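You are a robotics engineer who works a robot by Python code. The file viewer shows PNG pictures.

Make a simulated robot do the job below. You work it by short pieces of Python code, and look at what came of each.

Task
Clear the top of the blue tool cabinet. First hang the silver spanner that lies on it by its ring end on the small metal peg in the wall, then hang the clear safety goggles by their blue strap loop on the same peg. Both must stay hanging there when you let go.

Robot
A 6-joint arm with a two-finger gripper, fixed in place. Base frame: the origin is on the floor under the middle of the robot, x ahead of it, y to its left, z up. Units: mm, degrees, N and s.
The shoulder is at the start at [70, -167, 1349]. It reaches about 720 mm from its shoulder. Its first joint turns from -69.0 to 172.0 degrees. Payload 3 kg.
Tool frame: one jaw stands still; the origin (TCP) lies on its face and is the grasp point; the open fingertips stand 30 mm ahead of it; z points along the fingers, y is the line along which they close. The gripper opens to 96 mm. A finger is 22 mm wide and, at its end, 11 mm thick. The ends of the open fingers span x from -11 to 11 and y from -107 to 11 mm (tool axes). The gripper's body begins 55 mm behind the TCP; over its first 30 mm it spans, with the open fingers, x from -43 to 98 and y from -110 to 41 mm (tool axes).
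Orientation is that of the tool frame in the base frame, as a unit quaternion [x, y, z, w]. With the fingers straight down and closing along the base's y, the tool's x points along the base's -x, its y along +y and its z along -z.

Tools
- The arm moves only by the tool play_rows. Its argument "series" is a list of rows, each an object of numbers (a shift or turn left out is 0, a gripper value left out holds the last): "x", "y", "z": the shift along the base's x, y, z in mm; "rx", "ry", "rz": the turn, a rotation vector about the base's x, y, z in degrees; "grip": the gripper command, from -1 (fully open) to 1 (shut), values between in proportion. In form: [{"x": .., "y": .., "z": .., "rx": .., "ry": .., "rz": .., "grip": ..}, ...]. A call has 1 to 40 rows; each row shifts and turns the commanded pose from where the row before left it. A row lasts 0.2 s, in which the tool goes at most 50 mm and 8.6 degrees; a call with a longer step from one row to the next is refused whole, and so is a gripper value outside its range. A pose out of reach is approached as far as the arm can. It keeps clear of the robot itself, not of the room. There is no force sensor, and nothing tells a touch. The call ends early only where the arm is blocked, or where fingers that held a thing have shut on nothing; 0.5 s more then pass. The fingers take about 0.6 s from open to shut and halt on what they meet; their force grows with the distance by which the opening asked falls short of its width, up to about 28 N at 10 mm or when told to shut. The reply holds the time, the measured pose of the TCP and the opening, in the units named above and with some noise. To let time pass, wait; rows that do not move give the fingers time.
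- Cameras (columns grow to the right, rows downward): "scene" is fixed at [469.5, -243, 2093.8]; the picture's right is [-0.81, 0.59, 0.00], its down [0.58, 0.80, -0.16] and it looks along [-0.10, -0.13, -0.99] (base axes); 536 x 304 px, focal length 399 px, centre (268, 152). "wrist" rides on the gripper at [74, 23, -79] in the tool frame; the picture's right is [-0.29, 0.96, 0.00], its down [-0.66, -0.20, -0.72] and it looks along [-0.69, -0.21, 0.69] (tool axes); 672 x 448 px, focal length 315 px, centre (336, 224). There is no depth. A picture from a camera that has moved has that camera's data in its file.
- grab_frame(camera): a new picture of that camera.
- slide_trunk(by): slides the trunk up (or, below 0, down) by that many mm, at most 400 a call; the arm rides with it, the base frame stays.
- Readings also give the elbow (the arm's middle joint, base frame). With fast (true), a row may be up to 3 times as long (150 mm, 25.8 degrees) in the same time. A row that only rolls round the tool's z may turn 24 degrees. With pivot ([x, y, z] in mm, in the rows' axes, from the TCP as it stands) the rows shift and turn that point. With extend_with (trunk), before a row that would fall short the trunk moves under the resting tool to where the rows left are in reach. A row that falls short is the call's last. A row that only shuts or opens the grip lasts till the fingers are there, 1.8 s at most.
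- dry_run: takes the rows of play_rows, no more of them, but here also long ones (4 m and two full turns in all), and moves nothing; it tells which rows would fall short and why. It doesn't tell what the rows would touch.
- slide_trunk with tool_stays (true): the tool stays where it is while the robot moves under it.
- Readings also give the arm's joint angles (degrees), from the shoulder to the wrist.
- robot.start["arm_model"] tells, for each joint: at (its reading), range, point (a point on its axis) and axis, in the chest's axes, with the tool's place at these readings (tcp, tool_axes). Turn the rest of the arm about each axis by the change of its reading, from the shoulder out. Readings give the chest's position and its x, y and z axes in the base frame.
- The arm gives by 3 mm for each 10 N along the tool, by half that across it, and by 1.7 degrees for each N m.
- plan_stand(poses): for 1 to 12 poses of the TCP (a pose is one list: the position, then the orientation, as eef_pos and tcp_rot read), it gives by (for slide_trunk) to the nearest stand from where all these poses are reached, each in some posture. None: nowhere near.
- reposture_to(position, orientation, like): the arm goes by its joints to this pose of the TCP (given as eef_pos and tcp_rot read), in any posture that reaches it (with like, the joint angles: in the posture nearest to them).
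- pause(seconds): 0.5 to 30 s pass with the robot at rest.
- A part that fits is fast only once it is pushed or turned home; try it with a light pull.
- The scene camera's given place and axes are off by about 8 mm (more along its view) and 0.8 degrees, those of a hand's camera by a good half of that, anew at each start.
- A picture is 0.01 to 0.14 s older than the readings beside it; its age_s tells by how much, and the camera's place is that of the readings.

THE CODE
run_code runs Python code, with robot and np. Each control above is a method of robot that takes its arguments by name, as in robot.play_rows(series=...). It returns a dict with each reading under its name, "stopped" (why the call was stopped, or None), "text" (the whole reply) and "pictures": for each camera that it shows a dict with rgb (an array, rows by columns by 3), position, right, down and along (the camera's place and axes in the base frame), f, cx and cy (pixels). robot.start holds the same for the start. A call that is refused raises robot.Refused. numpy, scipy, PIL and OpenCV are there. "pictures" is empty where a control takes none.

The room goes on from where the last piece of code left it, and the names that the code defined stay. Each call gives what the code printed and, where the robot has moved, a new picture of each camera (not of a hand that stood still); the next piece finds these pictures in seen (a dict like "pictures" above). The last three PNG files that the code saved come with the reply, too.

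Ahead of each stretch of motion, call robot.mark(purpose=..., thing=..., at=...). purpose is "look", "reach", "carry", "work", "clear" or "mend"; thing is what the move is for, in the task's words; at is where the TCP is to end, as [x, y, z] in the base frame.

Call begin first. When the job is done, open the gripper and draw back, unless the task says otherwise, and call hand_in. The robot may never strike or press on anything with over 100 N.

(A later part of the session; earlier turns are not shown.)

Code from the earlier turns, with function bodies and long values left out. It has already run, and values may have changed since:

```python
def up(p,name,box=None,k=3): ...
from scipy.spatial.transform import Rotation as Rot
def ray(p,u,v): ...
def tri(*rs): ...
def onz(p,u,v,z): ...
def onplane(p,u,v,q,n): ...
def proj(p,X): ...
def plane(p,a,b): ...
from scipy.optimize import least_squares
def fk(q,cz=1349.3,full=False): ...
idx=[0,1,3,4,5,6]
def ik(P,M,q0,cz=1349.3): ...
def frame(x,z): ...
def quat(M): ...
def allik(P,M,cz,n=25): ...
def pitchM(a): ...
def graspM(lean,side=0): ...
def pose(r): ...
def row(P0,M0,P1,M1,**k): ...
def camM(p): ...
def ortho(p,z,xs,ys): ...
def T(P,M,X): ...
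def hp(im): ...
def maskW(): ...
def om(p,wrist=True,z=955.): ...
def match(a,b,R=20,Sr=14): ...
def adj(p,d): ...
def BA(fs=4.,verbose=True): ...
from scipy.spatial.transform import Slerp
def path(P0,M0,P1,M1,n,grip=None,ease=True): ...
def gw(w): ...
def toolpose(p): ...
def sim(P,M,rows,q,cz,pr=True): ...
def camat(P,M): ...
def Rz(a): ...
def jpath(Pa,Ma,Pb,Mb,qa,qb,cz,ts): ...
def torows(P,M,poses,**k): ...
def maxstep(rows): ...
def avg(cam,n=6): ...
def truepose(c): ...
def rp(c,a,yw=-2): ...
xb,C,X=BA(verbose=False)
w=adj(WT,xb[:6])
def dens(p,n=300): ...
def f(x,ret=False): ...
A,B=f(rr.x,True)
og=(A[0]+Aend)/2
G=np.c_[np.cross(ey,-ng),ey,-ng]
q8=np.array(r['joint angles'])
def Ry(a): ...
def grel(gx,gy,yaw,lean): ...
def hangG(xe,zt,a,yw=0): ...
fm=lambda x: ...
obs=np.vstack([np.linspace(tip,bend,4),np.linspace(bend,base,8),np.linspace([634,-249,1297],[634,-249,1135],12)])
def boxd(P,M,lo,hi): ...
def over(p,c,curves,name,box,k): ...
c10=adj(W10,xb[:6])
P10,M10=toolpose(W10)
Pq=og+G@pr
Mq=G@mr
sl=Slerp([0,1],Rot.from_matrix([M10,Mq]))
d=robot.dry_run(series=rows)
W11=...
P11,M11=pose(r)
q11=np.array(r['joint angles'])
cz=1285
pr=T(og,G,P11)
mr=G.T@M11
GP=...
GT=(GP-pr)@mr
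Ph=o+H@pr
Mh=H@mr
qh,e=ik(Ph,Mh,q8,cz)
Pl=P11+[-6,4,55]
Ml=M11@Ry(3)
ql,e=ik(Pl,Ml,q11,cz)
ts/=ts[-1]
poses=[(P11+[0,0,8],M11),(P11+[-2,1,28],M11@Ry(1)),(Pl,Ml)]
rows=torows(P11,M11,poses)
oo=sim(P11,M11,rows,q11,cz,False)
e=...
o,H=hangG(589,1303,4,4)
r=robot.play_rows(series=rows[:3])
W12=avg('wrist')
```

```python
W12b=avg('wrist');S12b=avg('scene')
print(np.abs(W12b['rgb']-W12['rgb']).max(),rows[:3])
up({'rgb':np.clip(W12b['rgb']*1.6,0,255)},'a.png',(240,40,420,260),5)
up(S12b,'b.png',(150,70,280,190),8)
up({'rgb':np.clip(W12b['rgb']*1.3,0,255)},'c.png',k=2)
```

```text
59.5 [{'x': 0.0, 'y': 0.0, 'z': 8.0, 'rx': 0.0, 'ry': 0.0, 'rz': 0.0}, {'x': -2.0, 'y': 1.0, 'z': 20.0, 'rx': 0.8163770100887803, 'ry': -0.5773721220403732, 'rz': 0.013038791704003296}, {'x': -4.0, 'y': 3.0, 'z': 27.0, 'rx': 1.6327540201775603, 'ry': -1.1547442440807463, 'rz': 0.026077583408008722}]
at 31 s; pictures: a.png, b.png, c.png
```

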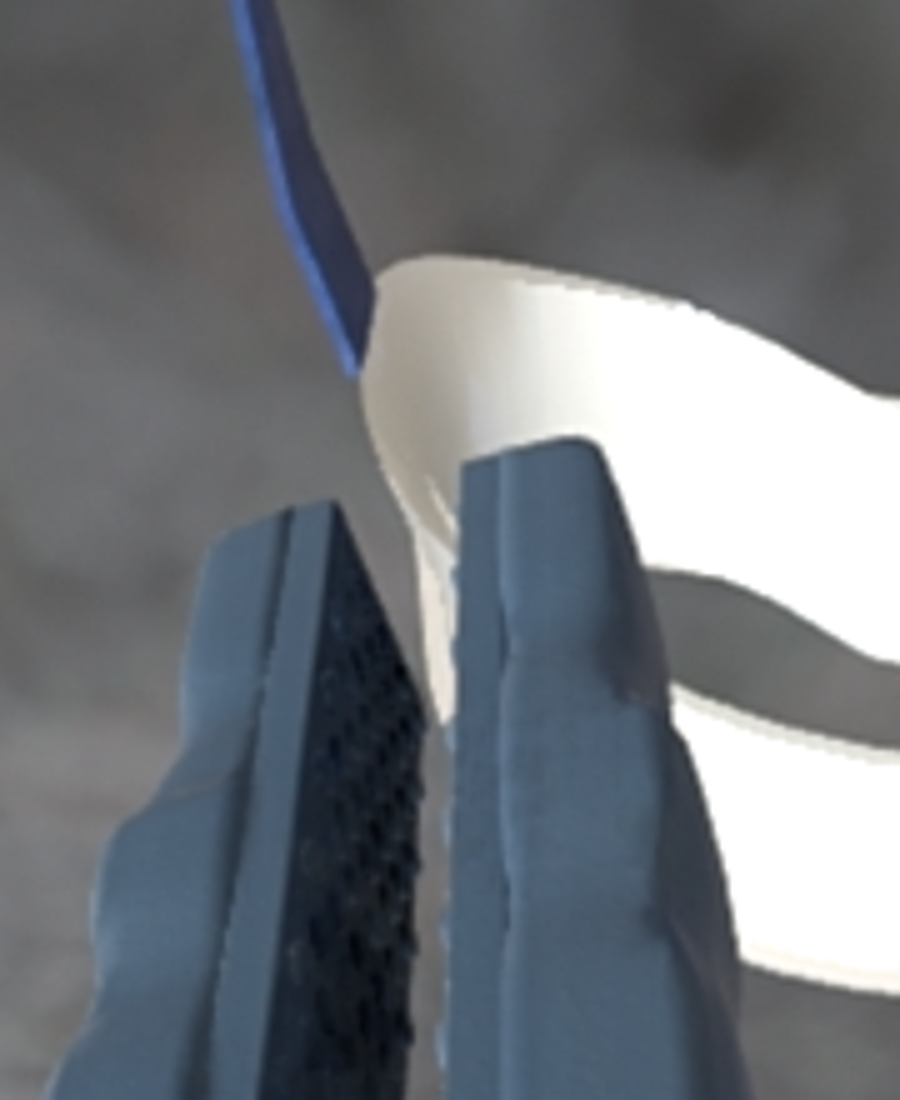

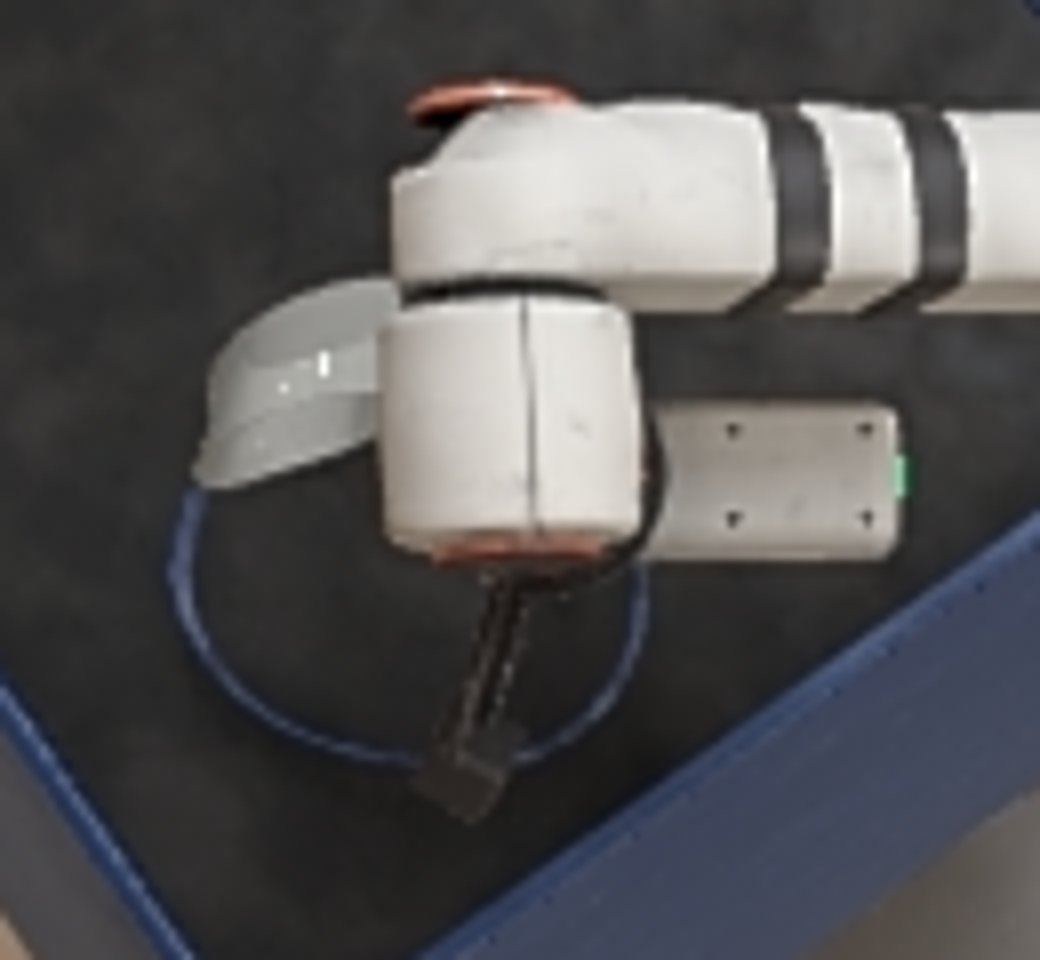

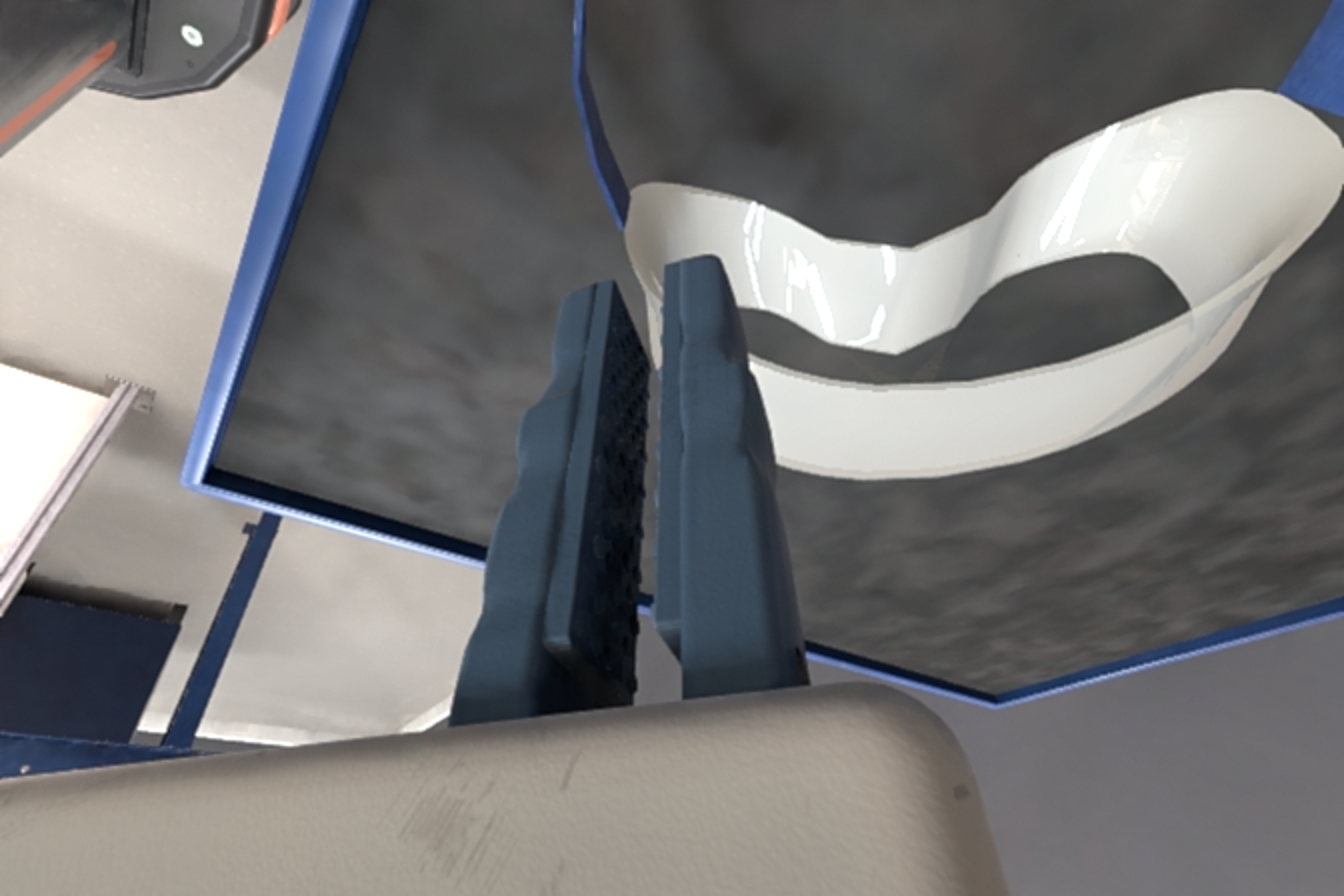

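```python
c12=adj(W12b,xb[:6]);P12,M12=toolpose(W12b);c11=adj(W11,xb[:6])
AG=np.array([T(og,G,a) for a in A])
obsS=[(150+a/8,70+b/8) for a,b in [(190,495),(172,570),(190,645),(240,700),(320,742),(400,762),(540,755),(600,712),(635,650),(643,580)]]
obsW=[(288,0),(287,25),(288,46),(297,84),(304,100)]
def gp(x): return og+x[:3],Rot.from_rotvec(np.radians(x[3:])).as_matrix()@G
def pj(c,Q):
    D=Q-c['position'];z=D@c['along'];return np.c_[c['cx']+c['f']*(D@c['right'])/z,c['cy']+c['f']*(D@c['down'])/z]
def f2(x):
    o,H=gp(x);Q=AG@H.T+o
    a=np.linalg.norm(pj(C['S'],Q)[None]-np.array(obsS)[:,None],axis=2).min(1)*2.7
    b=np.linalg.norm(pj(c12,Q[900:])[None]-np.array(obsW)[:,None],axis=2).min(1)*.4
    return np.r_[a,b,(proj(c12,o+H@[0,-76.8,0])-(311,115))*.4,(proj(c12,o+H@[3,76,22])-(640,47))*.3,(proj(C['S'],o+H@[0,76.8,0])-(150+193/8,70+487/8))*2]
r2_=least_squares(f2,[0,20,0,0,0,0]);print(r2_.x,r2_.fun)
o,H=gp(r2_.x);print(o,H.round(3).tolist());print('tip in G',T(o,H,P12+M12@[0,0,30]),'minz',(GP@H.T+o)[:,2].min(),(GP@G.T+og)[:,2].min())
print(T(P12,M12,o+H@[0,-76.8,0]))
print(robot.grab_frame(camera='wrist').keys(), r['stopped'])
up({'rgb':np.clip(W12['rgb']*1.3,0,255)},'a.png',k=2)
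up({'rgb':np.clip(W11['rgb']*2,0,255)},'b.png',(260,60,400,240),6)
```

```text
[-7.7 22.8  2.8  0.6 -1.6 -6.4] [ 1.   0.9  2.6  1.2  0.8  0.8  0.5  1.8  1.7  1.2  0.1  0.1  0.4  0.2
  0.3 -1.9 -0.6  2.2 -0.8  0.9  0.4]
[ 487.  -533.  1011.2] [[0.684, 0.717, -0.137], [0.693, -0.697, -0.185], [-0.228, 0.031, -0.973]]
tip in G [-10.3 -63.2 -24.5] minz 960.0892732366588 958.697446586631
[  9.  -12.2  55.7]
dict_keys(['stopped', 'text', 'taken', 'pictures']) None
at 31 s; pictures: a.png, b.png
```

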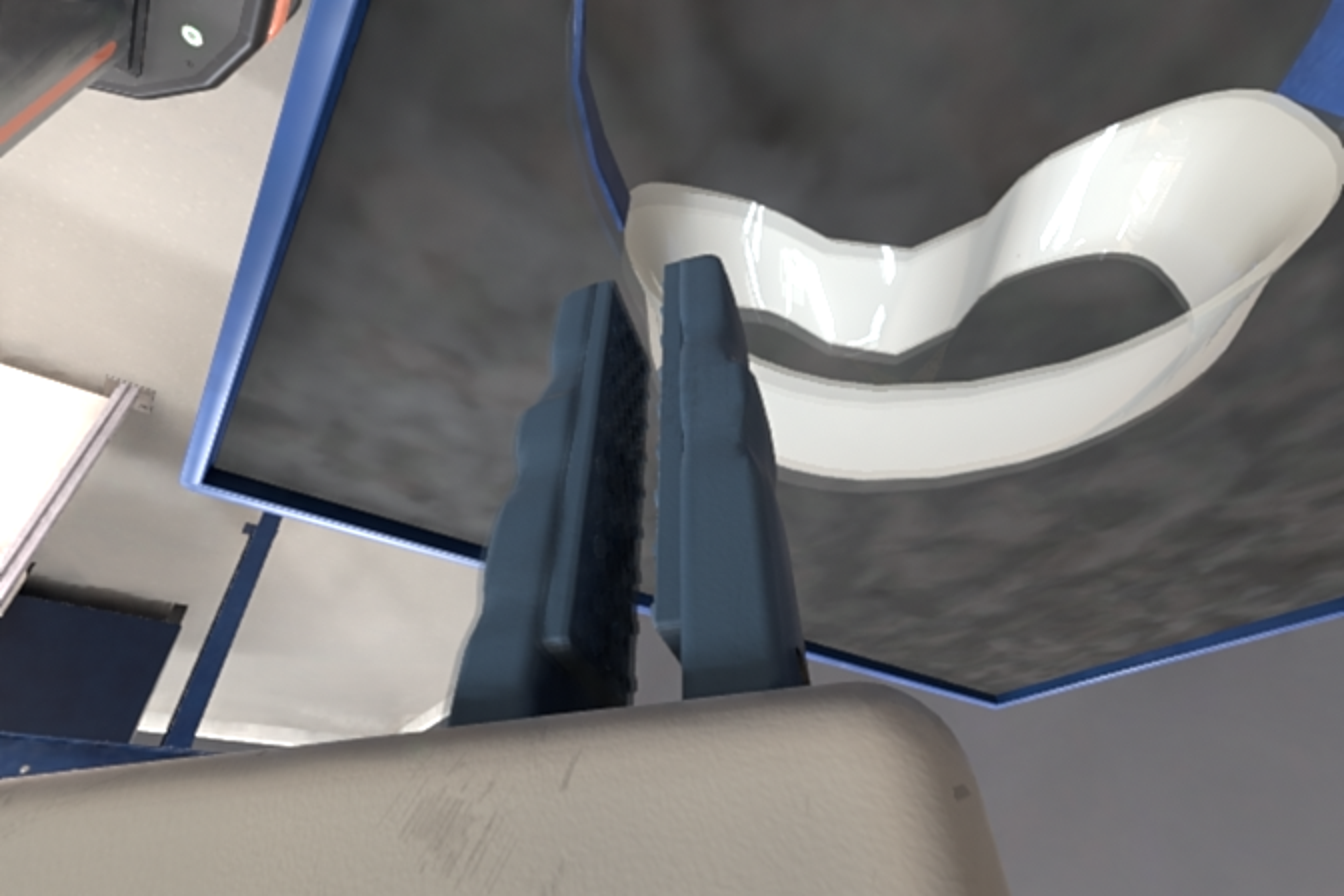

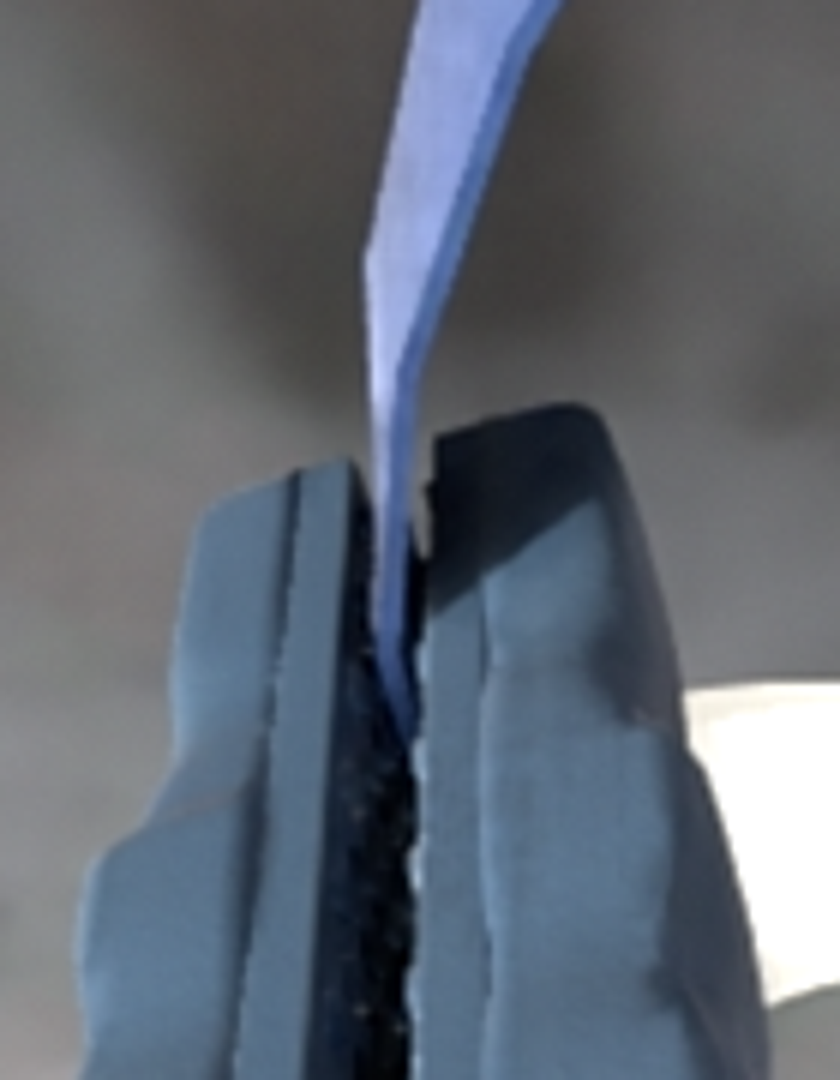

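```python
r=robot.pause(seconds=0.5);print(r['text'])
W13=avg('wrist');S13=avg('scene');print(np.abs(W13['rgb']-W12b['rgb']).max())
up({'rgb':np.clip(W13['rgb']*1.3,0,255)},'a.png',k=2)
up({'rgb':np.clip(W13['rgb']*1.4,0,255)},'b.png',(280,90,380,220),9)
```

```text
t: 31.5
eef_pos: [441.4, -490.1, 1066.4]
tcp_rot: [0.887, 0.458, -0.044, 0.029]
gripper_width: 0.0
joint angles: [48.0, 51.8, 0.0, 52.1, -152.5, 109.1, -87.5]
elbow: [208.6, -374.4, 1194.6]
trunk travel left (down, up): [-862.0, 78.0]
chest position: [0.9, -3.5, 1285.2]
chest axes: [[1.0, 0.0, -0.0008], [0.0, 1.0, 0.0028], [0.0008, -0.0028, 1.0]]
211.0
at 31 s; pictures: scene, wrist, a.png, b.png
```

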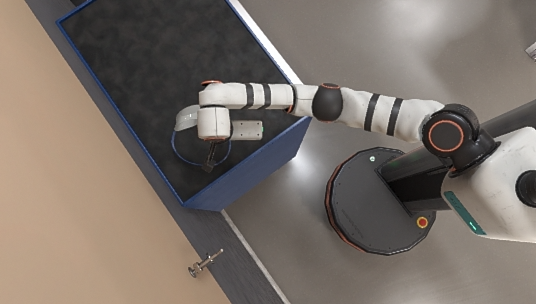

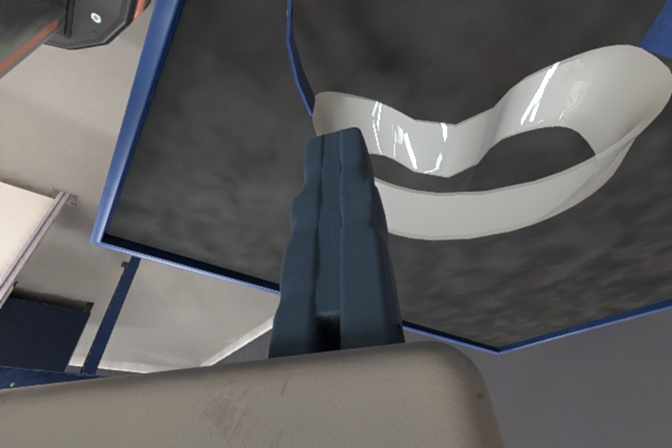

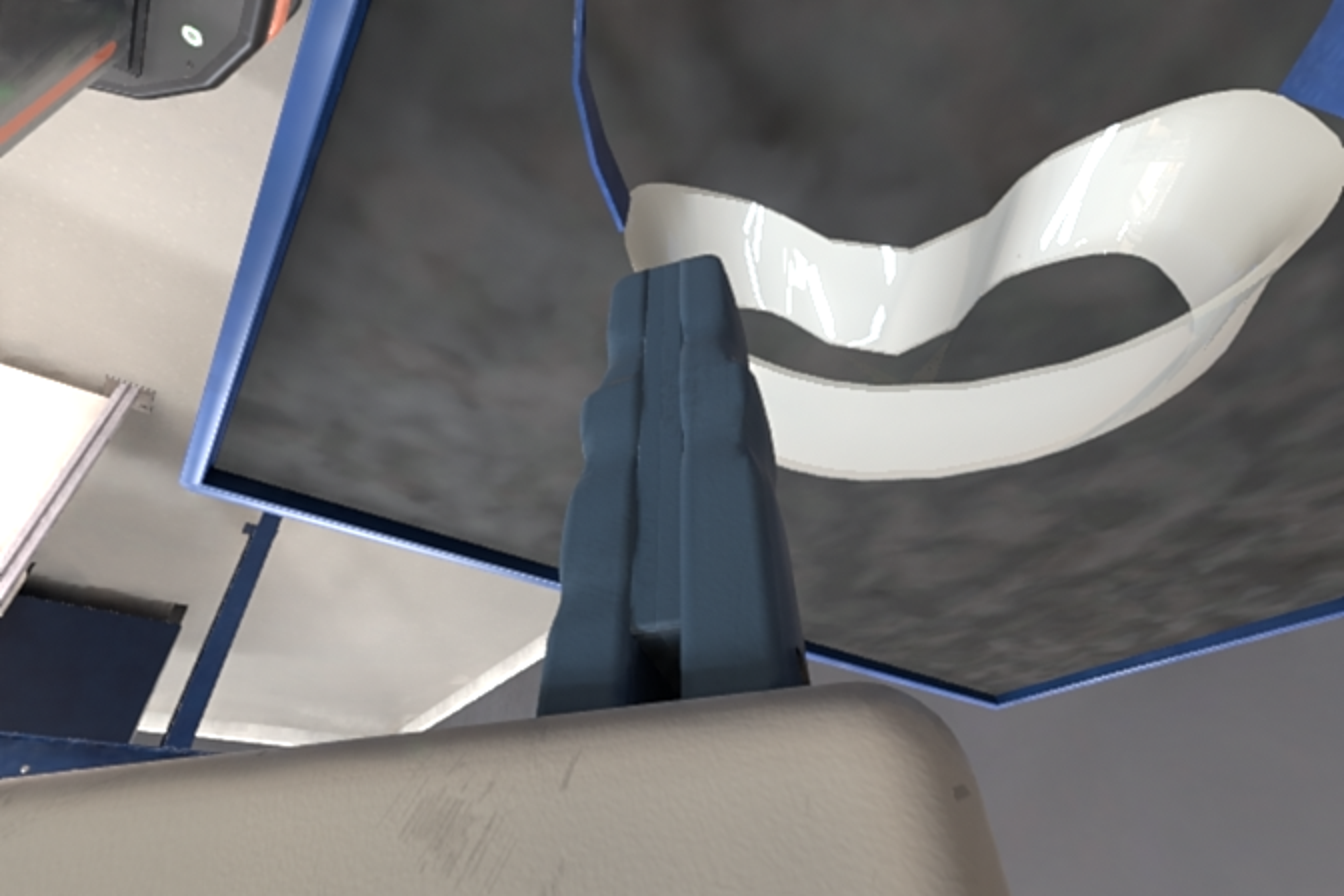

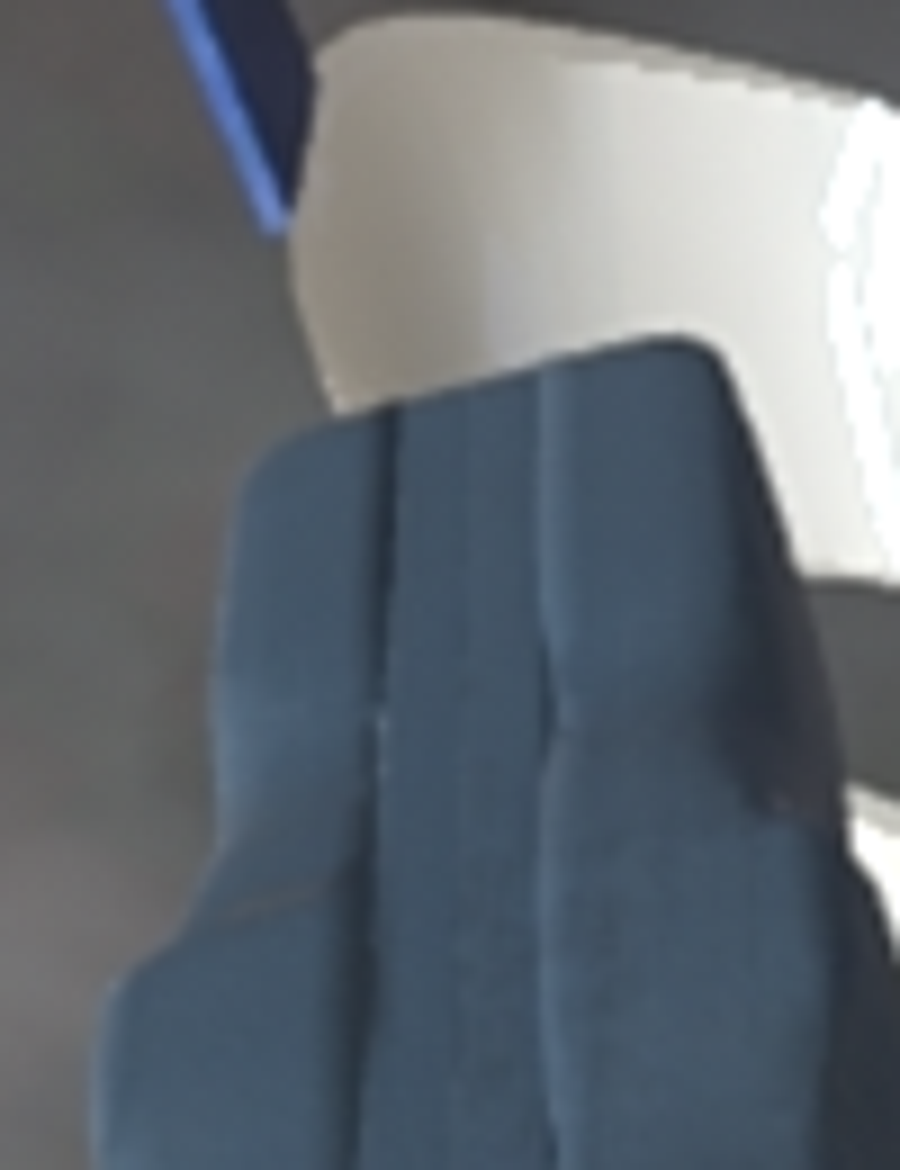

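```python
og2,G2=gp(r2_.x)
def cross_curves(c1,L1,c2,L2,o,H):
    D2=dens(L2,400);R2=[ray(c2,*uv) for uv in D2];out=[]
    for uv in dens(L1,13):
        r1_=ray(c1,*uv);t=[tri(r1_,b) for b in R2[::2]];i=int(np.argmin([np.linalg.norm(np.cross(a[0]-r1_[0],r1_[1])) for a in t]))
        out.append(T(o,H,t[i][0]));print(out[-1],t[i][1])
    return np.array(out)
Sx=lambda L:[(155+a/12,90+b/12) for a,b in L]
h2=lambda L:[(a/2,b/2) for a,b in L]
print('rear');RE=cross_curves(c10,h2([(780,441),(850,460),(920,464),(1020,455),(1120,430),(1220,385)]),C['S'],Sx([(170,410),(240,360),(330,322),(420,303),(520,300),(620,322),(700,365),(780,420)]),og,G)
print('front');FR=cross_curves(c10,h2([(785,503),(860,528),(930,533),(1050,520),(1150,485)]),C['S'],Sx([(180,270),(240,205),(340,150),(420,129),(490,125),(580,138),(680,180),(770,245),(820,300)]),og,G)
print('nose rear',T(og,G,onplane(c10,970/2,297/2,og,G[:,1])),'nose front',T(og,G,onplane(c10,968/2,389/2,og,G[:,1])))
c13=adj(W13,xb[:6])
over(W13,c13,[(RE@G2.T+og2,'red'),(FR@G2.T+og2,'yellow'),(AG[::25]@G2.T+og2,'red')],'a.png',(260,0,672,300),3)
```

```text
rear
[-23.5 -58.7 -12.1] [0.0, 0.0]
[-28.9 -50.8 -13.7] [0.2, 0.2]
[-33.4 -42.8 -14.3] [0.1, 0.1]
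[-37.5 -34.  -14.3] [0.0, 0.0]
[-40.4 -25.  -14.4] [0.2, 0.2]
[-41.9 -16.6 -15. ] [0.1, 0.1]
[-42.6  -7.9 -15.6] [0.1, 0.1]
[-42.5   0.2 -16.2] [0.1, 0.1]
[-41.8   7.8 -16.7] [0.1, 0.1]
[-40.7  15.3 -16.8] [0.1, 0.1]
[-39.2  22.6 -16.6] [0.0, 0.0]
[-37.4  29.4 -16.1] [0.1, 0.1]
[-35.2  36.  -15.2] [0.1, 0.1]
front
[-56.3 -64.4  -1.5] [0.1, 0.1]
[-62.1 -57.4  -3.7] [0.1, 0.1]
[-67.6 -49.4  -4.6] [0.1, 0.1]
[-72.  -41.3  -5.1] [0.1, 0.1]
[-75.7 -32.8  -5.2] [0.0, 0.0]
[-78.6 -24.1  -5.2] [0.0, 0.0]
[-80.6 -15.3  -5.4] [0.2, 0.2]
[-81.5  -6.9  -5.7] [0.1, 0.1]
[-81.7   1.4  -6. ] [0.2, 0.2]
[-81.1   9.1  -6.1] [0.1, 0.1]
[-79.9  16.7  -6.1] [0.2, 0.2]
[-78.1  24.1  -5.8] [0.1, 0.1]
[-75.8  31.3  -5.3] [0.0, 0.0]
nose rear [-28.2  -0.   35.4] nose front [-69.9   0.   45.5]
at 31 s; pictures: a.png
```

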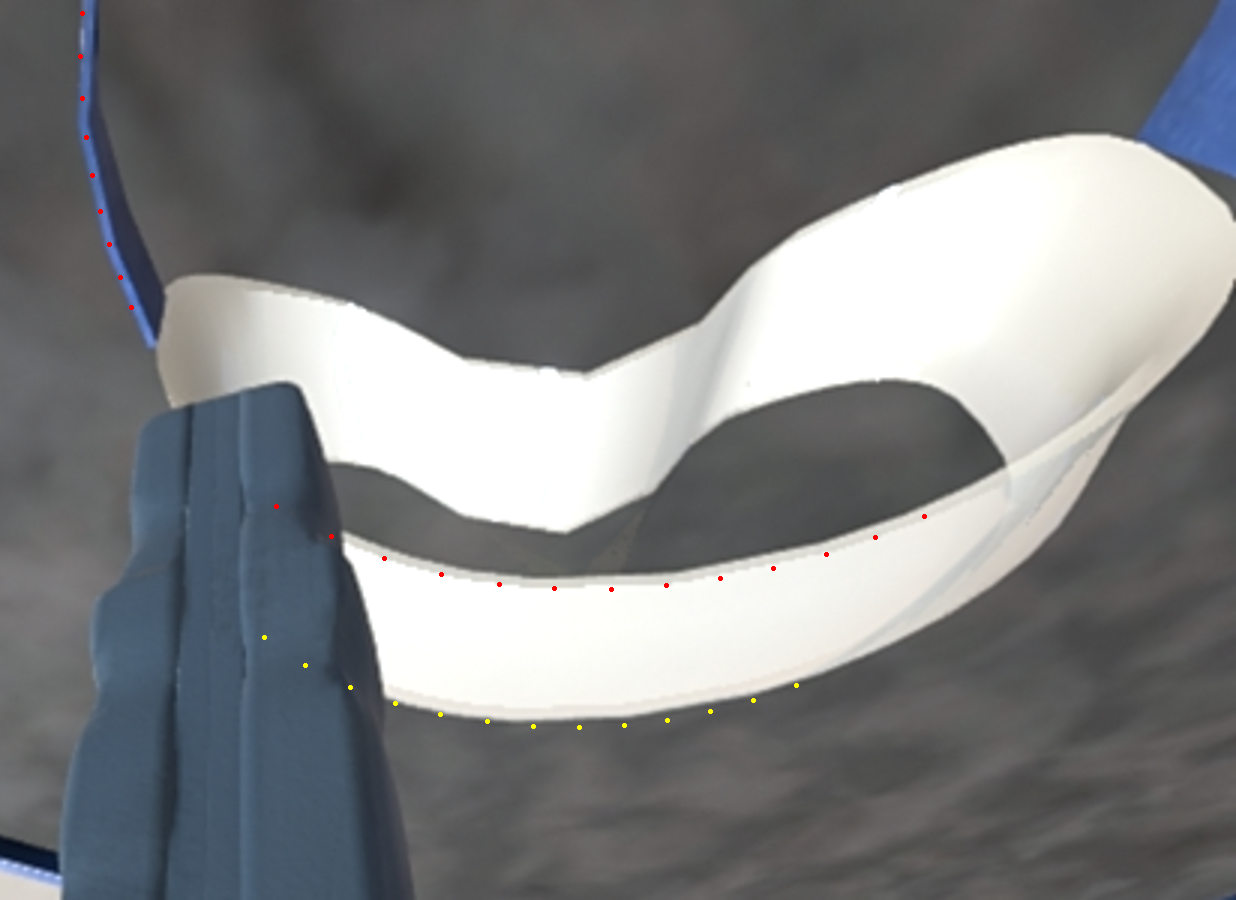

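```python
print('pad end',onplane(w,0,362,[0,-96.9,0],np.array([0,1.,0])),onplane(w,70,382,[0,-96.9,0],np.array([0,1.,0])))
# planar refit of the goggles' new pose
rearW=[(260+a/3,b/3) for a,b in [(385,551),(440,565),(500,574),(580,577),(670,572),(770,553),(830,538),(900,513)]]
frontW=[(260+a/3,b/3) for a,b in [(400,698),(440,710),(520,720),(600,718),(690,708),(780,682)]]
REd,FRd=dens(RE,300),dens(FR,300)
def gp2(x): return og+[x[0],x[1],0],Rz(x[2])@G
def f3(x):
    o,H=gp2(x);Q=AG@H.T+o
    dd=lambda c,Q,L:np.linalg.norm(pj(c,Q)[None]-np.array(L)[:,None],axis=2).min(1)
    return np.r_[dd(C['S'],Q,obsS)*2.7,dd(c13,Q[900:],obsW)*.4,dd(c13,REd@H.T+o,rearW)*.6,dd(c13,FRd@H.T+o,frontW)*.6,(proj(c13,o+H@[-28.2,0,35.4])-(260+588/3,376/3))*.6]
r3=least_squares(f3,[-7,22,-6]);print(r3.x,r3.fun)
og2,G2=gp2(r3.x)
Bm=frame(G2[:,0],[0,0,-1])
front=og2+G2@[-81.7,0,-6];rear=og2+G2@[-42.5,0,-16];nose=og2+G2@[-69.9,0,45.5];print(front,rear,nose,T(front,Bm,rear),T(front,Bm,nose))
def bgrasp(lean,dep=27):
    M=frame(Bm[:,1],[0,0,-1])@Ry(lean);return front+Bm@[-1.5,-1.5,dep],M
for lean in (8,12,16,20):
    P,M=bgrasp(lean);pr=T(og2,G2,P);mr=G2.T@M
    print(lean,fm(ik(P,M,[45,55,0,30,-150,90,0],1285)),fm(ik(P-M[:,2]*75,M,[45,55,0,30,-150,90,0],1285)))
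    for cz in (1285,1200,1100):
        for yw in (0,5):
            o,H=hangG(589,1303,7,yw);print('    ',cz,yw,o+H@pr,fm(ik(o+H@pr,H@mr,[20,30,0,100,-160,30,100],cz)))
```

```text
pad end [ 10.8 -96.9 -45.2] [-11.1 -96.9 -44.2]
[-7.2 22.6 -5.2] [ 2.3  1.8  2.9  1.3  0.8  0.9  0.4  1.4  1.3  1.   0.1  0.3  0.7  0.6
  0.1  0.4  0.2  0.1  0.2  0.1  0.3  0.1  0.4  0.2  0.3  0.1  0.5  0.4
  0.6  0.2 -2.3]
[ 434.4 -589.7 1035. ] [ 461.9 -560.1 1034.7] [ 433.9 -591.5  982.2] [40.5 -0.2  0.3] [-1.7  0.9 52.8]
8 ([67, 55, 7, -159, 74, -12], 7.1) ([63, 58, 27, -155, 93, -7], 0.0)
     1285 0 [ 590.  -247.  1142.9] ([14, 31, 95, -164, 12, 105], 24.7)
     1285 5 [ 589.8 -247.  1142.9] ([13, 31, 96, -164, 12, 107], 8.8)
     1200 0 [ 590.  -247.  1142.9] ([22, 37, 106, -164, 32, 112], 20.1)
     1200 5 [ 589.8 -247.  1142.9] ([21, 37, 106, -164, 29, 113], 4.9)
     1100 0 [ 590.  -247.  1142.9] ([37, 35, 110, -164, 49, 110], 5.9)
     1100 5 [ 589.8 -247.  1142.9] ([36, 37, 108, -158, 44, 109], 0.0)
12 ([57, 56, 17, -151, 76, -9], 0.0) ([48, 62, 40, -142, 92, -1], 0.0)
     1285 0 [ 590.  -247.  1142.9] ([15, 30, 95, -164, 13, 105], 37.6)
     1285 5 [ 589.8 -247.  1142.9] ([14, 31, 96, -164, 13, 106], 21.6)
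     1200 0 [ 590.  -247.  1142.9] ([23, 37, 106, -164, 34, 112], 32.3)
     1200 5 [ 589.8 -247.  1142.9] ([22, 37, 106, -164, 31, 113], 17.0)
     1100 0 [ 590.  -247.  1142.9] ([38, 36, 110, -164, 51, 111], 18.1)
     1100 5 [ 589.8 -247.  1142.9] ([37, 35, 110, -164, 48, 111], 2.8)
16 ([44, 58, 31, -141, 76, -4], 0.0) ([36, 67, 49, -132, 88, 5], 0.0)
     1285 0 [ 590.  -247.  1142.9] ([16, 30, 94, -164, 14, 105], 50.5)
     1285 5 [ 589.8 -247.  1142.9] ([15, 31, 95, -164, 14, 106], 34.5)
     1200 0 [ 590.  -247.  1142.9] ([24, 37, 106, -164, 37, 113], 44.4)
     1200 5 [ 589.8 -247.  1142.9] ([23, 37, 106, -164, 34, 113], 29.2)
     1100 0 [ 590.  -247.  1142.9] ([39, 36, 110, -164, 53, 111], 30.3)
     1100 5 [ 589.8 -247.  1142.9] ([38, 36, 110, -164, 51, 111], 15.0)
20 ([35, 60, 39, -135, 73, 1], 0.0) ([25, 72, 57, -122, 82, 11], 0.0)
     1285 0 [ 590.  -247.  1142.9] ([17, 30, 94, -164, 16, 105], 63.5)
     1285 5 [ 589.8 -247.  1142.9] ([16, 31, 94, -164, 15, 106], 47.4)
     1200 0 [ 590.  -247.  1142.9] ([25, 38, 107, -164, 40, 114], 56.4)
     1200 5 [ 589.8 -247.  1142.9] ([24, 37, 106, -164, 37, 113], 41.2)
     1100 0 [ 590.  -247.  1142.9] ([39, 37, 110, -164, 56, 112], 42.4)
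     1100 5 [ 589.8 -247.  1142.9] ([38, 36, 110, -164, 53, 112], 27.1)
at 31 s; pictures: none, as the robot has not moved
```

```python
FRb=np.array([T(front,Bm,og2+G2@a) for a in FRd]);REb=np.array([T(front,Bm,og2+G2@a) for a in REd])
cf=np.polyfit(FRb[40:,1],FRb[40:,0],2);cr=np.polyfit(REb[:,1],REb[:,0],2);print(cf.round(4).tolist(),cr.round(4).tolist())
def bgrasp(gy,lean,dep=27):
    a=np.degrees(np.arctan(np.polyval(np.polyder(cf),gy)))*.9
    xt=Bm@[np.sin(np.radians(a)),np.cos(np.radians(a)),0]
    M=frame(xt,[0,0,-1])@Ry(lean);return front+Bm@[np.polyval(cf,gy),gy,dep]+M[:,1]*1.5,M
for gy,lean in [(0,13),(-10,10),(-20,7),(-30,4),(-40,2)]:
    P,M=bgrasp(gy,lean);pr=T(og2,G2,P);mr=G2.T@M
    for cz in (1285,1240,1200):
        print(gy,lean,cz,fm(ik(P,M,[45,55,0,30,-150,90,0],cz)),fm(ik(P+[-8,8,75],M@Ry(3),[45,55,0,30,-150,90,0],cz)))
        for yw in range(0,16):
            o,H=hangG(589,1303,8,yw);a=ik(o+H@pr,H@mr,[20,30,0,100,-160,30,100],cz)
            if a[1]<.1 and a[0][4]>-160: break
        o,H=hangG(520,1340,12,yw);b=ik(o+H@pr,H@mr,a[0],cz)
        print('        yaw',yw,fm(a),fm(b),fk(b[0],cz,True)[2][3])
```

```text
[0.0057, 0.0153, -0.116] [0.0056, 0.0394, 40.0618]
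0 13 1285 ([55, 56, 20, -149, 75, -9], 0.0) ([43, 64, 44, -138, 88, 0], 0.0)
        yaw 14 ([12, 33, 95, -153, 10, 98], 0.0) ([-9, 40, 111, -66, -8, 14], 27.4) [  64.1 -334.9 1081.2]
0 13 1240 ([55, 58, 28, -149, 84, -7], 0.0) ([52, 64, 45, -143, 95, -1], 0.0)
        yaw 14 ([16, 37, 102, -159, 19, 108], 0.0) ([9, 70, 127, -164, 38, 148], 15.7) [ 110.1 -414.6 1157.2]
0 13 1200 ([60, 60, 31, -152, 90, -7], 0.0) ([61, 63, 44, -150, 101, -4], 0.0)
        yaw 13 ([20, 39, 106, -160, 27, 111], 0.0) ([13, 75, 129, -164, 43, 153], 3.0) [ 112.1 -420.3 1138.1]
-10 10 1285 ([54, 56, 22, -150, 80, -2], 0.0) ([44, 64, 45, -140, 92, 7], 0.0)
        yaw 11 ([12, 32, 98, -159, 13, 108], 0.0) ([4, 62, 124, -164, 35, 145], 24.3) [ 106.5 -399.5 1165. ]
-10 10 1240 ([55, 58, 29, -150, 88, 0], 0.0) ([52, 64, 46, -145, 99, 5], 0.0)
        yaw 12 ([16, 36, 103, -156, 21, 110], 0.0) ([9, 70, 128, -164, 39, 153], 11.5) [ 110.4 -413.3 1153.6]
-10 10 1200 ([60, 59, 32, -153, 94, 0], 0.0) ([62, 63, 45, -152, 105, 2], 0.0)
        yaw 11 ([20, 38, 107, -158, 29, 114], 0.0) ([13, 73, 131, -163, 43, 156], 0.0) [ 114.1 -418.5 1132.1]
-20 7 1285 ([54, 56, 23, -151, 83, 4], 0.0) ([45, 63, 45, -141, 96, 13], 0.0)
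        yaw 9 ([12, 31, 99, -155, 14, 109], 0.0) ([4, 61, 125, -164, 35, 149], 21.0) [ 106.9 -396.1 1158.8]
-20 7 1240 ([55, 58, 30, -151, 91, 6], 0.0) ([53, 63, 46, -146, 103, 11], 0.0)
        yaw 9 ([16, 35, 105, -158, 23, 116], 0.0) ([9, 67, 130, -164, 41, 156], 8.8) [ 113.4 -408.4 1141.8]
-20 7 1200 ([60, 59, 33, -154, 97, 6], 0.0) ([63, 62, 45, -154, 109, 8], 0.0)
        yaw 8 ([21, 36, 108, -159, 31, 119], 0.0) ([15, 68, 131, -161, 46, 156], 0.0) [ 121.7 -411.2 1113.6]
-30 4 1285 ([53, 56, 23, -151, 87, 10], 0.0) ([45, 63, 46, -141, 100, 19], 0.0)
        yaw 6 ([12, 29, 100, -158, 15, 115], 0.0) ([5, 58, 126, -164, 37, 152], 20.0) [ 109.5 -389.  1147.4]
-30 4 1240 ([55, 58, 30, -151, 95, 12], 0.0) ([53, 63, 46, -147, 107, 17], 0.0)
        yaw 6 ([16, 32, 106, -160, 24, 121], 0.0) ([10, 63, 131, -164, 43, 158], 7.3) [ 118.1 -400.4 1126.1]
-30 4 1200 ([60, 59, 33, -155, 101, 11], 0.0) ([63, 62, 45, -155, 112, 14], 0.0)
        yaw 6 ([21, 35, 109, -158, 31, 122], 0.0) ([16, 65, 132, -160, 47, 157], 0.0) [ 127.8 -404.8 1100.5]
-40 2 1285 ([50, 56, 28, -148, 90, 17], 0.0) ([43, 63, 48, -140, 102, 25], 0.0)
        yaw 5 ([12, 28, 101, -155, 15, 116], 0.0) ([5, 55, 127, -164, 37, 154], 17.9) [ 111.1 -383.  1138.7]
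-40 2 1240 ([52, 58, 33, -149, 98, 18], 0.0) ([52, 63, 48, -145, 109, 23], 0.0)
        yaw 5 ([16, 31, 106, -159, 25, 123], 0.0) ([11, 60, 132, -164, 44, 160], 5.3) [ 121.4 -394.1 1115.2]
-40 2 1200 ([57, 59, 36, -152, 104, 18], 0.0) ([62, 62, 47, -153, 115, 20], 0.0)
        yaw 4 ([22, 32, 110, -160, 33, 126], 0.0) ([18, 59, 132, -160, 50, 157], 0.0) [ 137.7 -393.  1081.3]
at 31 s; pictures: none, as the robot has not moved
```

```python
P13,M13=toolpose(W13);q13=np.array(r['joint angles'])
Pq,Mq=bgrasp(-18,6)
Pup=Pq+Mq[:,1]*9+[0,0,82]
n=13;tt=np.cumsum([.25,.7]+[1]*9+[.8,.4]);tt/=tt[-1];sl=Slerp([0,1],Rot.from_matrix([M13,Mq]))
poses=[]
for i,t in enumerate(tt):
    p=P13+(Pup-P13)*t;p[2]=P13[2]+(Pup[2]-P13[2])*min(1,[.4,.8,1][min(i,2)]);poses.append((p,sl(min(t,1)).as_matrix()))
rows=torows(P13,M13,poses)
for k in rows[2:]: k['grip']=gw(64)
print(maxstep(rows));_=sim(P13,M13,rows,q13,1285)
d=robot.dry_run(series=rows);print(d['text'])
if d['text'].startswith('every row'):
    robot.mark(purpose="mend",thing="clear safety goggles",at=Pq.tolist())
    r=robot.play_rows(series=rows);print(r['text'])
    W14=avg('wrist');c14=adj(W14,xb[:6]);print(toolpose(W14)[0],Pup)
    over(W14,c14,[(RE@G2.T+og2,'red'),(FR@G2.T+og2,'yellow'),(AG[::25]@G2.T+og2,'red')],'a.png',(0,0,672,448),2)
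```

```text
(np.float64(11.696806675948435), np.float64(9.675316953734809))
[ 439.1 -490.9 1075. ] [  49.4   52.3    0.    51.3 -153.   109.8  -86.1] 0.0
[ 437.5 -496.8 1085. ] [  51.3   53.     0.    50.1 -153.4  110.5  -80.7] 0.0
[ 435.2 -505.2 1090. ] [  52.8   53.8    0.    48.1 -153.4  110.   -72.7] 0.0
[ 432.9 -513.7 1090. ] [  53.5   54.6    0.    46.  -153.2  108.7  -64.5] 0.0
[ 430.6 -522.1 1090. ] [  54.3   55.4    0.    43.9 -153.   107.4  -56.4] 0.0
[ 428.2 -530.5 1090. ] [  55.2   56.1    0.    41.9 -152.9  106.   -48.2] 0.0
[ 425.9 -538.9 1090. ] [  56.1   56.7    0.    39.8 -152.9  104.6  -40.1] 0.0
[ 423.6 -547.3 1090. ] [  57.    57.3    0.    37.7 -153.1  103.1  -32. ] 0.0
[ 421.3 -555.7 1090. ] [  58.1   57.9    0.    35.6 -153.5  101.6  -23.9] 0.0
[ 419.  -564.1 1090. ] [  59.4   58.4    0.    33.4 -154.2  100.   -15.8] 0.0
[ 416.7 -572.5 1090. ] [  60.8   58.8    0.    31.  -155.1   98.4   -7.7] 0.0
[ 414.8 -579.3 1090. ] [  62.2   59.1    0.    29.  -156.1   96.9   -1.3] 0.0
[ 413.9 -582.6 1090. ] [  63.    59.2    0.    27.9 -156.7   96.2    1.9] 0.0
every row is in reach
Traceback (most recent call last):
  File "code43", line 15, in <module>
    r=robot.play_rows(series=rows);print(r['text'])
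Refused: row 3 steps farther than a row can; nothing moved
at 31 s; pictures: scene, wrist
```

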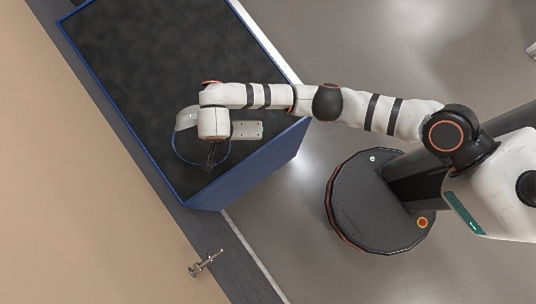

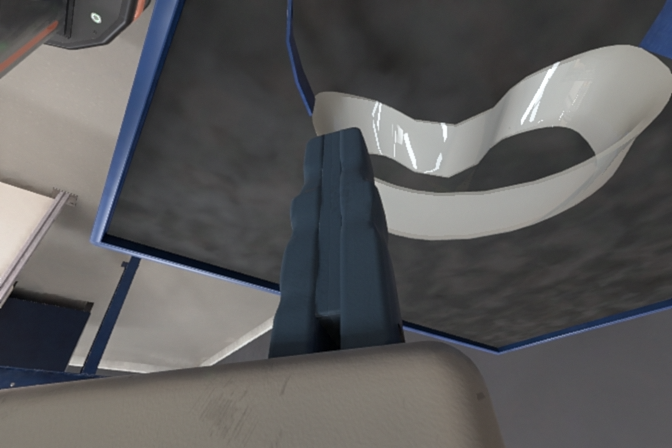

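```python
tt=np.cumsum([.25,.7]+[1]*11+[.8,.4]);tt/=tt[-1]
poses=[]
for i,t in enumerate(tt):
    p=P13+(Pup-P13)*t;p[2]=P13[2]+(Pup[2]-P13[2])*[.4,.8,1][min(i,2)];poses.append((p,sl(min(t,1)).as_matrix()))
rows=torows(P13,M13,poses)
for k in rows[2:]: k['grip']=gw(64)
print(maxstep(rows))
robot.mark(purpose="mend",thing="clear safety goggles",at=Pq.tolist())
r=robot.play_rows(series=rows);print(r['text'])
W14=avg('wrist');c14=adj(W14,xb[:6]);print(toolpose(W14)[0],Pup)
over(W14,c14,[(RE@G2.T+og2,'red'),(FR@G2.T+og2,'yellow'),(AG[::25]@G2.T+og2,'red')],'a.png',(0,0,672,448),2)
```

```text
(np.float64(11.239705248203718), np.float64(8.203785858109745))
t: 35.4
eef_pos: [414.4, -582.6, 1090.5]
tcp_rot: [0.894, -0.445, 0.047, 0.026]
gripper_width: 64.0
joint angles: [60.7, 59.7, 0.0, 30.9, -154.9, 97.5, 3.0]
elbow: [196.6, -393.9, 1245.0]
joints allow a turn about the tool's z of: [170.0, -170.0]
trunk travel left (down, up): [-862.0, 78.0]
chest position: [0.7, -3.9, 1285.2]
chest axes: [[1.0, 0.0, -0.0006], [0.0, 1.0, 0.0031], [0.0006, -0.0031, 1.0]]
[ 414.6 -582.  1089.6] [ 413.9 -582.6 1090. ]
at 35 s; pictures: scene, wrist, a.png
```

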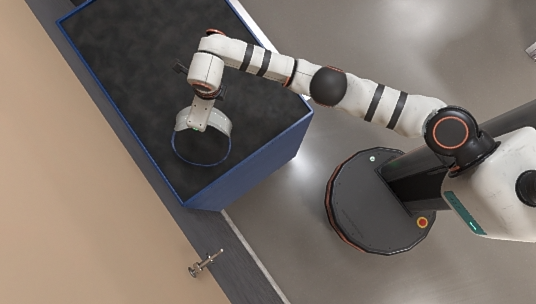

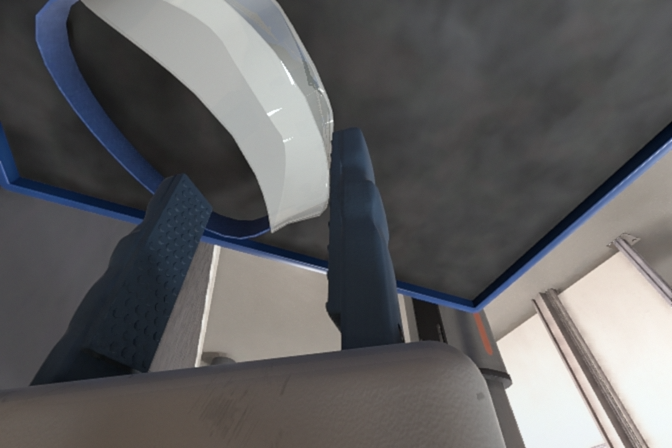

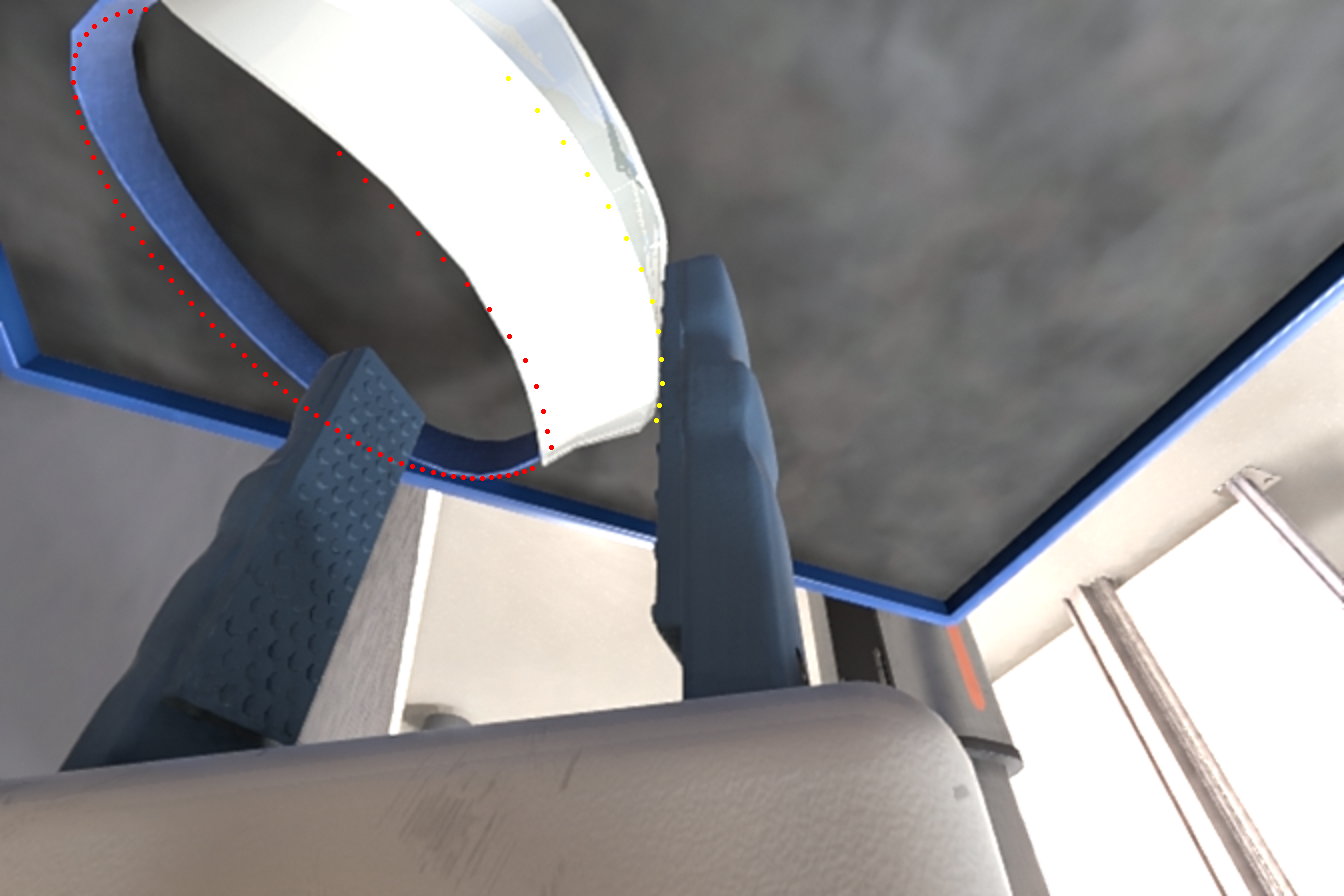

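```python
P14,M14=toolpose(W14)
print([T(P14,M14,onz(c14,a/2,b/2,1035)) for a,b in [(468,275),(510,345),(533,400),(625,215),(650,280),(660,340)]])
r=robot.slide_trunk(by=-77);print(r['text'])
W15=avg('wrist');c15=adj(W15,xb[:6]);P15,M15=toolpose(W15);print(P15,Pq,T(P15,M15,Pq))
over({'rgb':W15['rgb']/1.5},c15,[(RE@G2.T+og2,'red'),(FR@G2.T+og2,'yellow'),(AG[::25]@G2.T+og2,'red')],'a.png',(0,0,672,448),2)
```

```text
[array([  7.6, -49.6,  55.6]), array([-12.7, -48.7,  53.4]), array([-30.3, -50.5,  51.5]), array([10.7, -8.6, 56. ]), array([-5.5, -8.1, 54.3]), array([-21.7, -10.8,  52.5])]
t: 36.9
eef_pos: [412.9, -583.4, 1014.7]
tcp_rot: [0.894, -0.445, 0.047, 0.025]
gripper_width: 64.0
joint angles: [60.8, 59.8, 0.0, 31.0, -154.8, 97.6, 3.0]
elbow: [199.7, -393.7, 1167.4]
trunk travel left (down, up): [-785.0, 155.0]
chest position: [0.8, -2.8, 1207.0]
chest axes: [[1.0, 0.0, -0.0005], [0.0, 1.0, 0.003], [0.0005, -0.003, 1.0]]
[ 413.6 -582.  1013.4] [ 421.1 -577.2 1008. ] [ 0.1 -8.8  5.5]
at 37 s; pictures: scene, wrist, a.png
```

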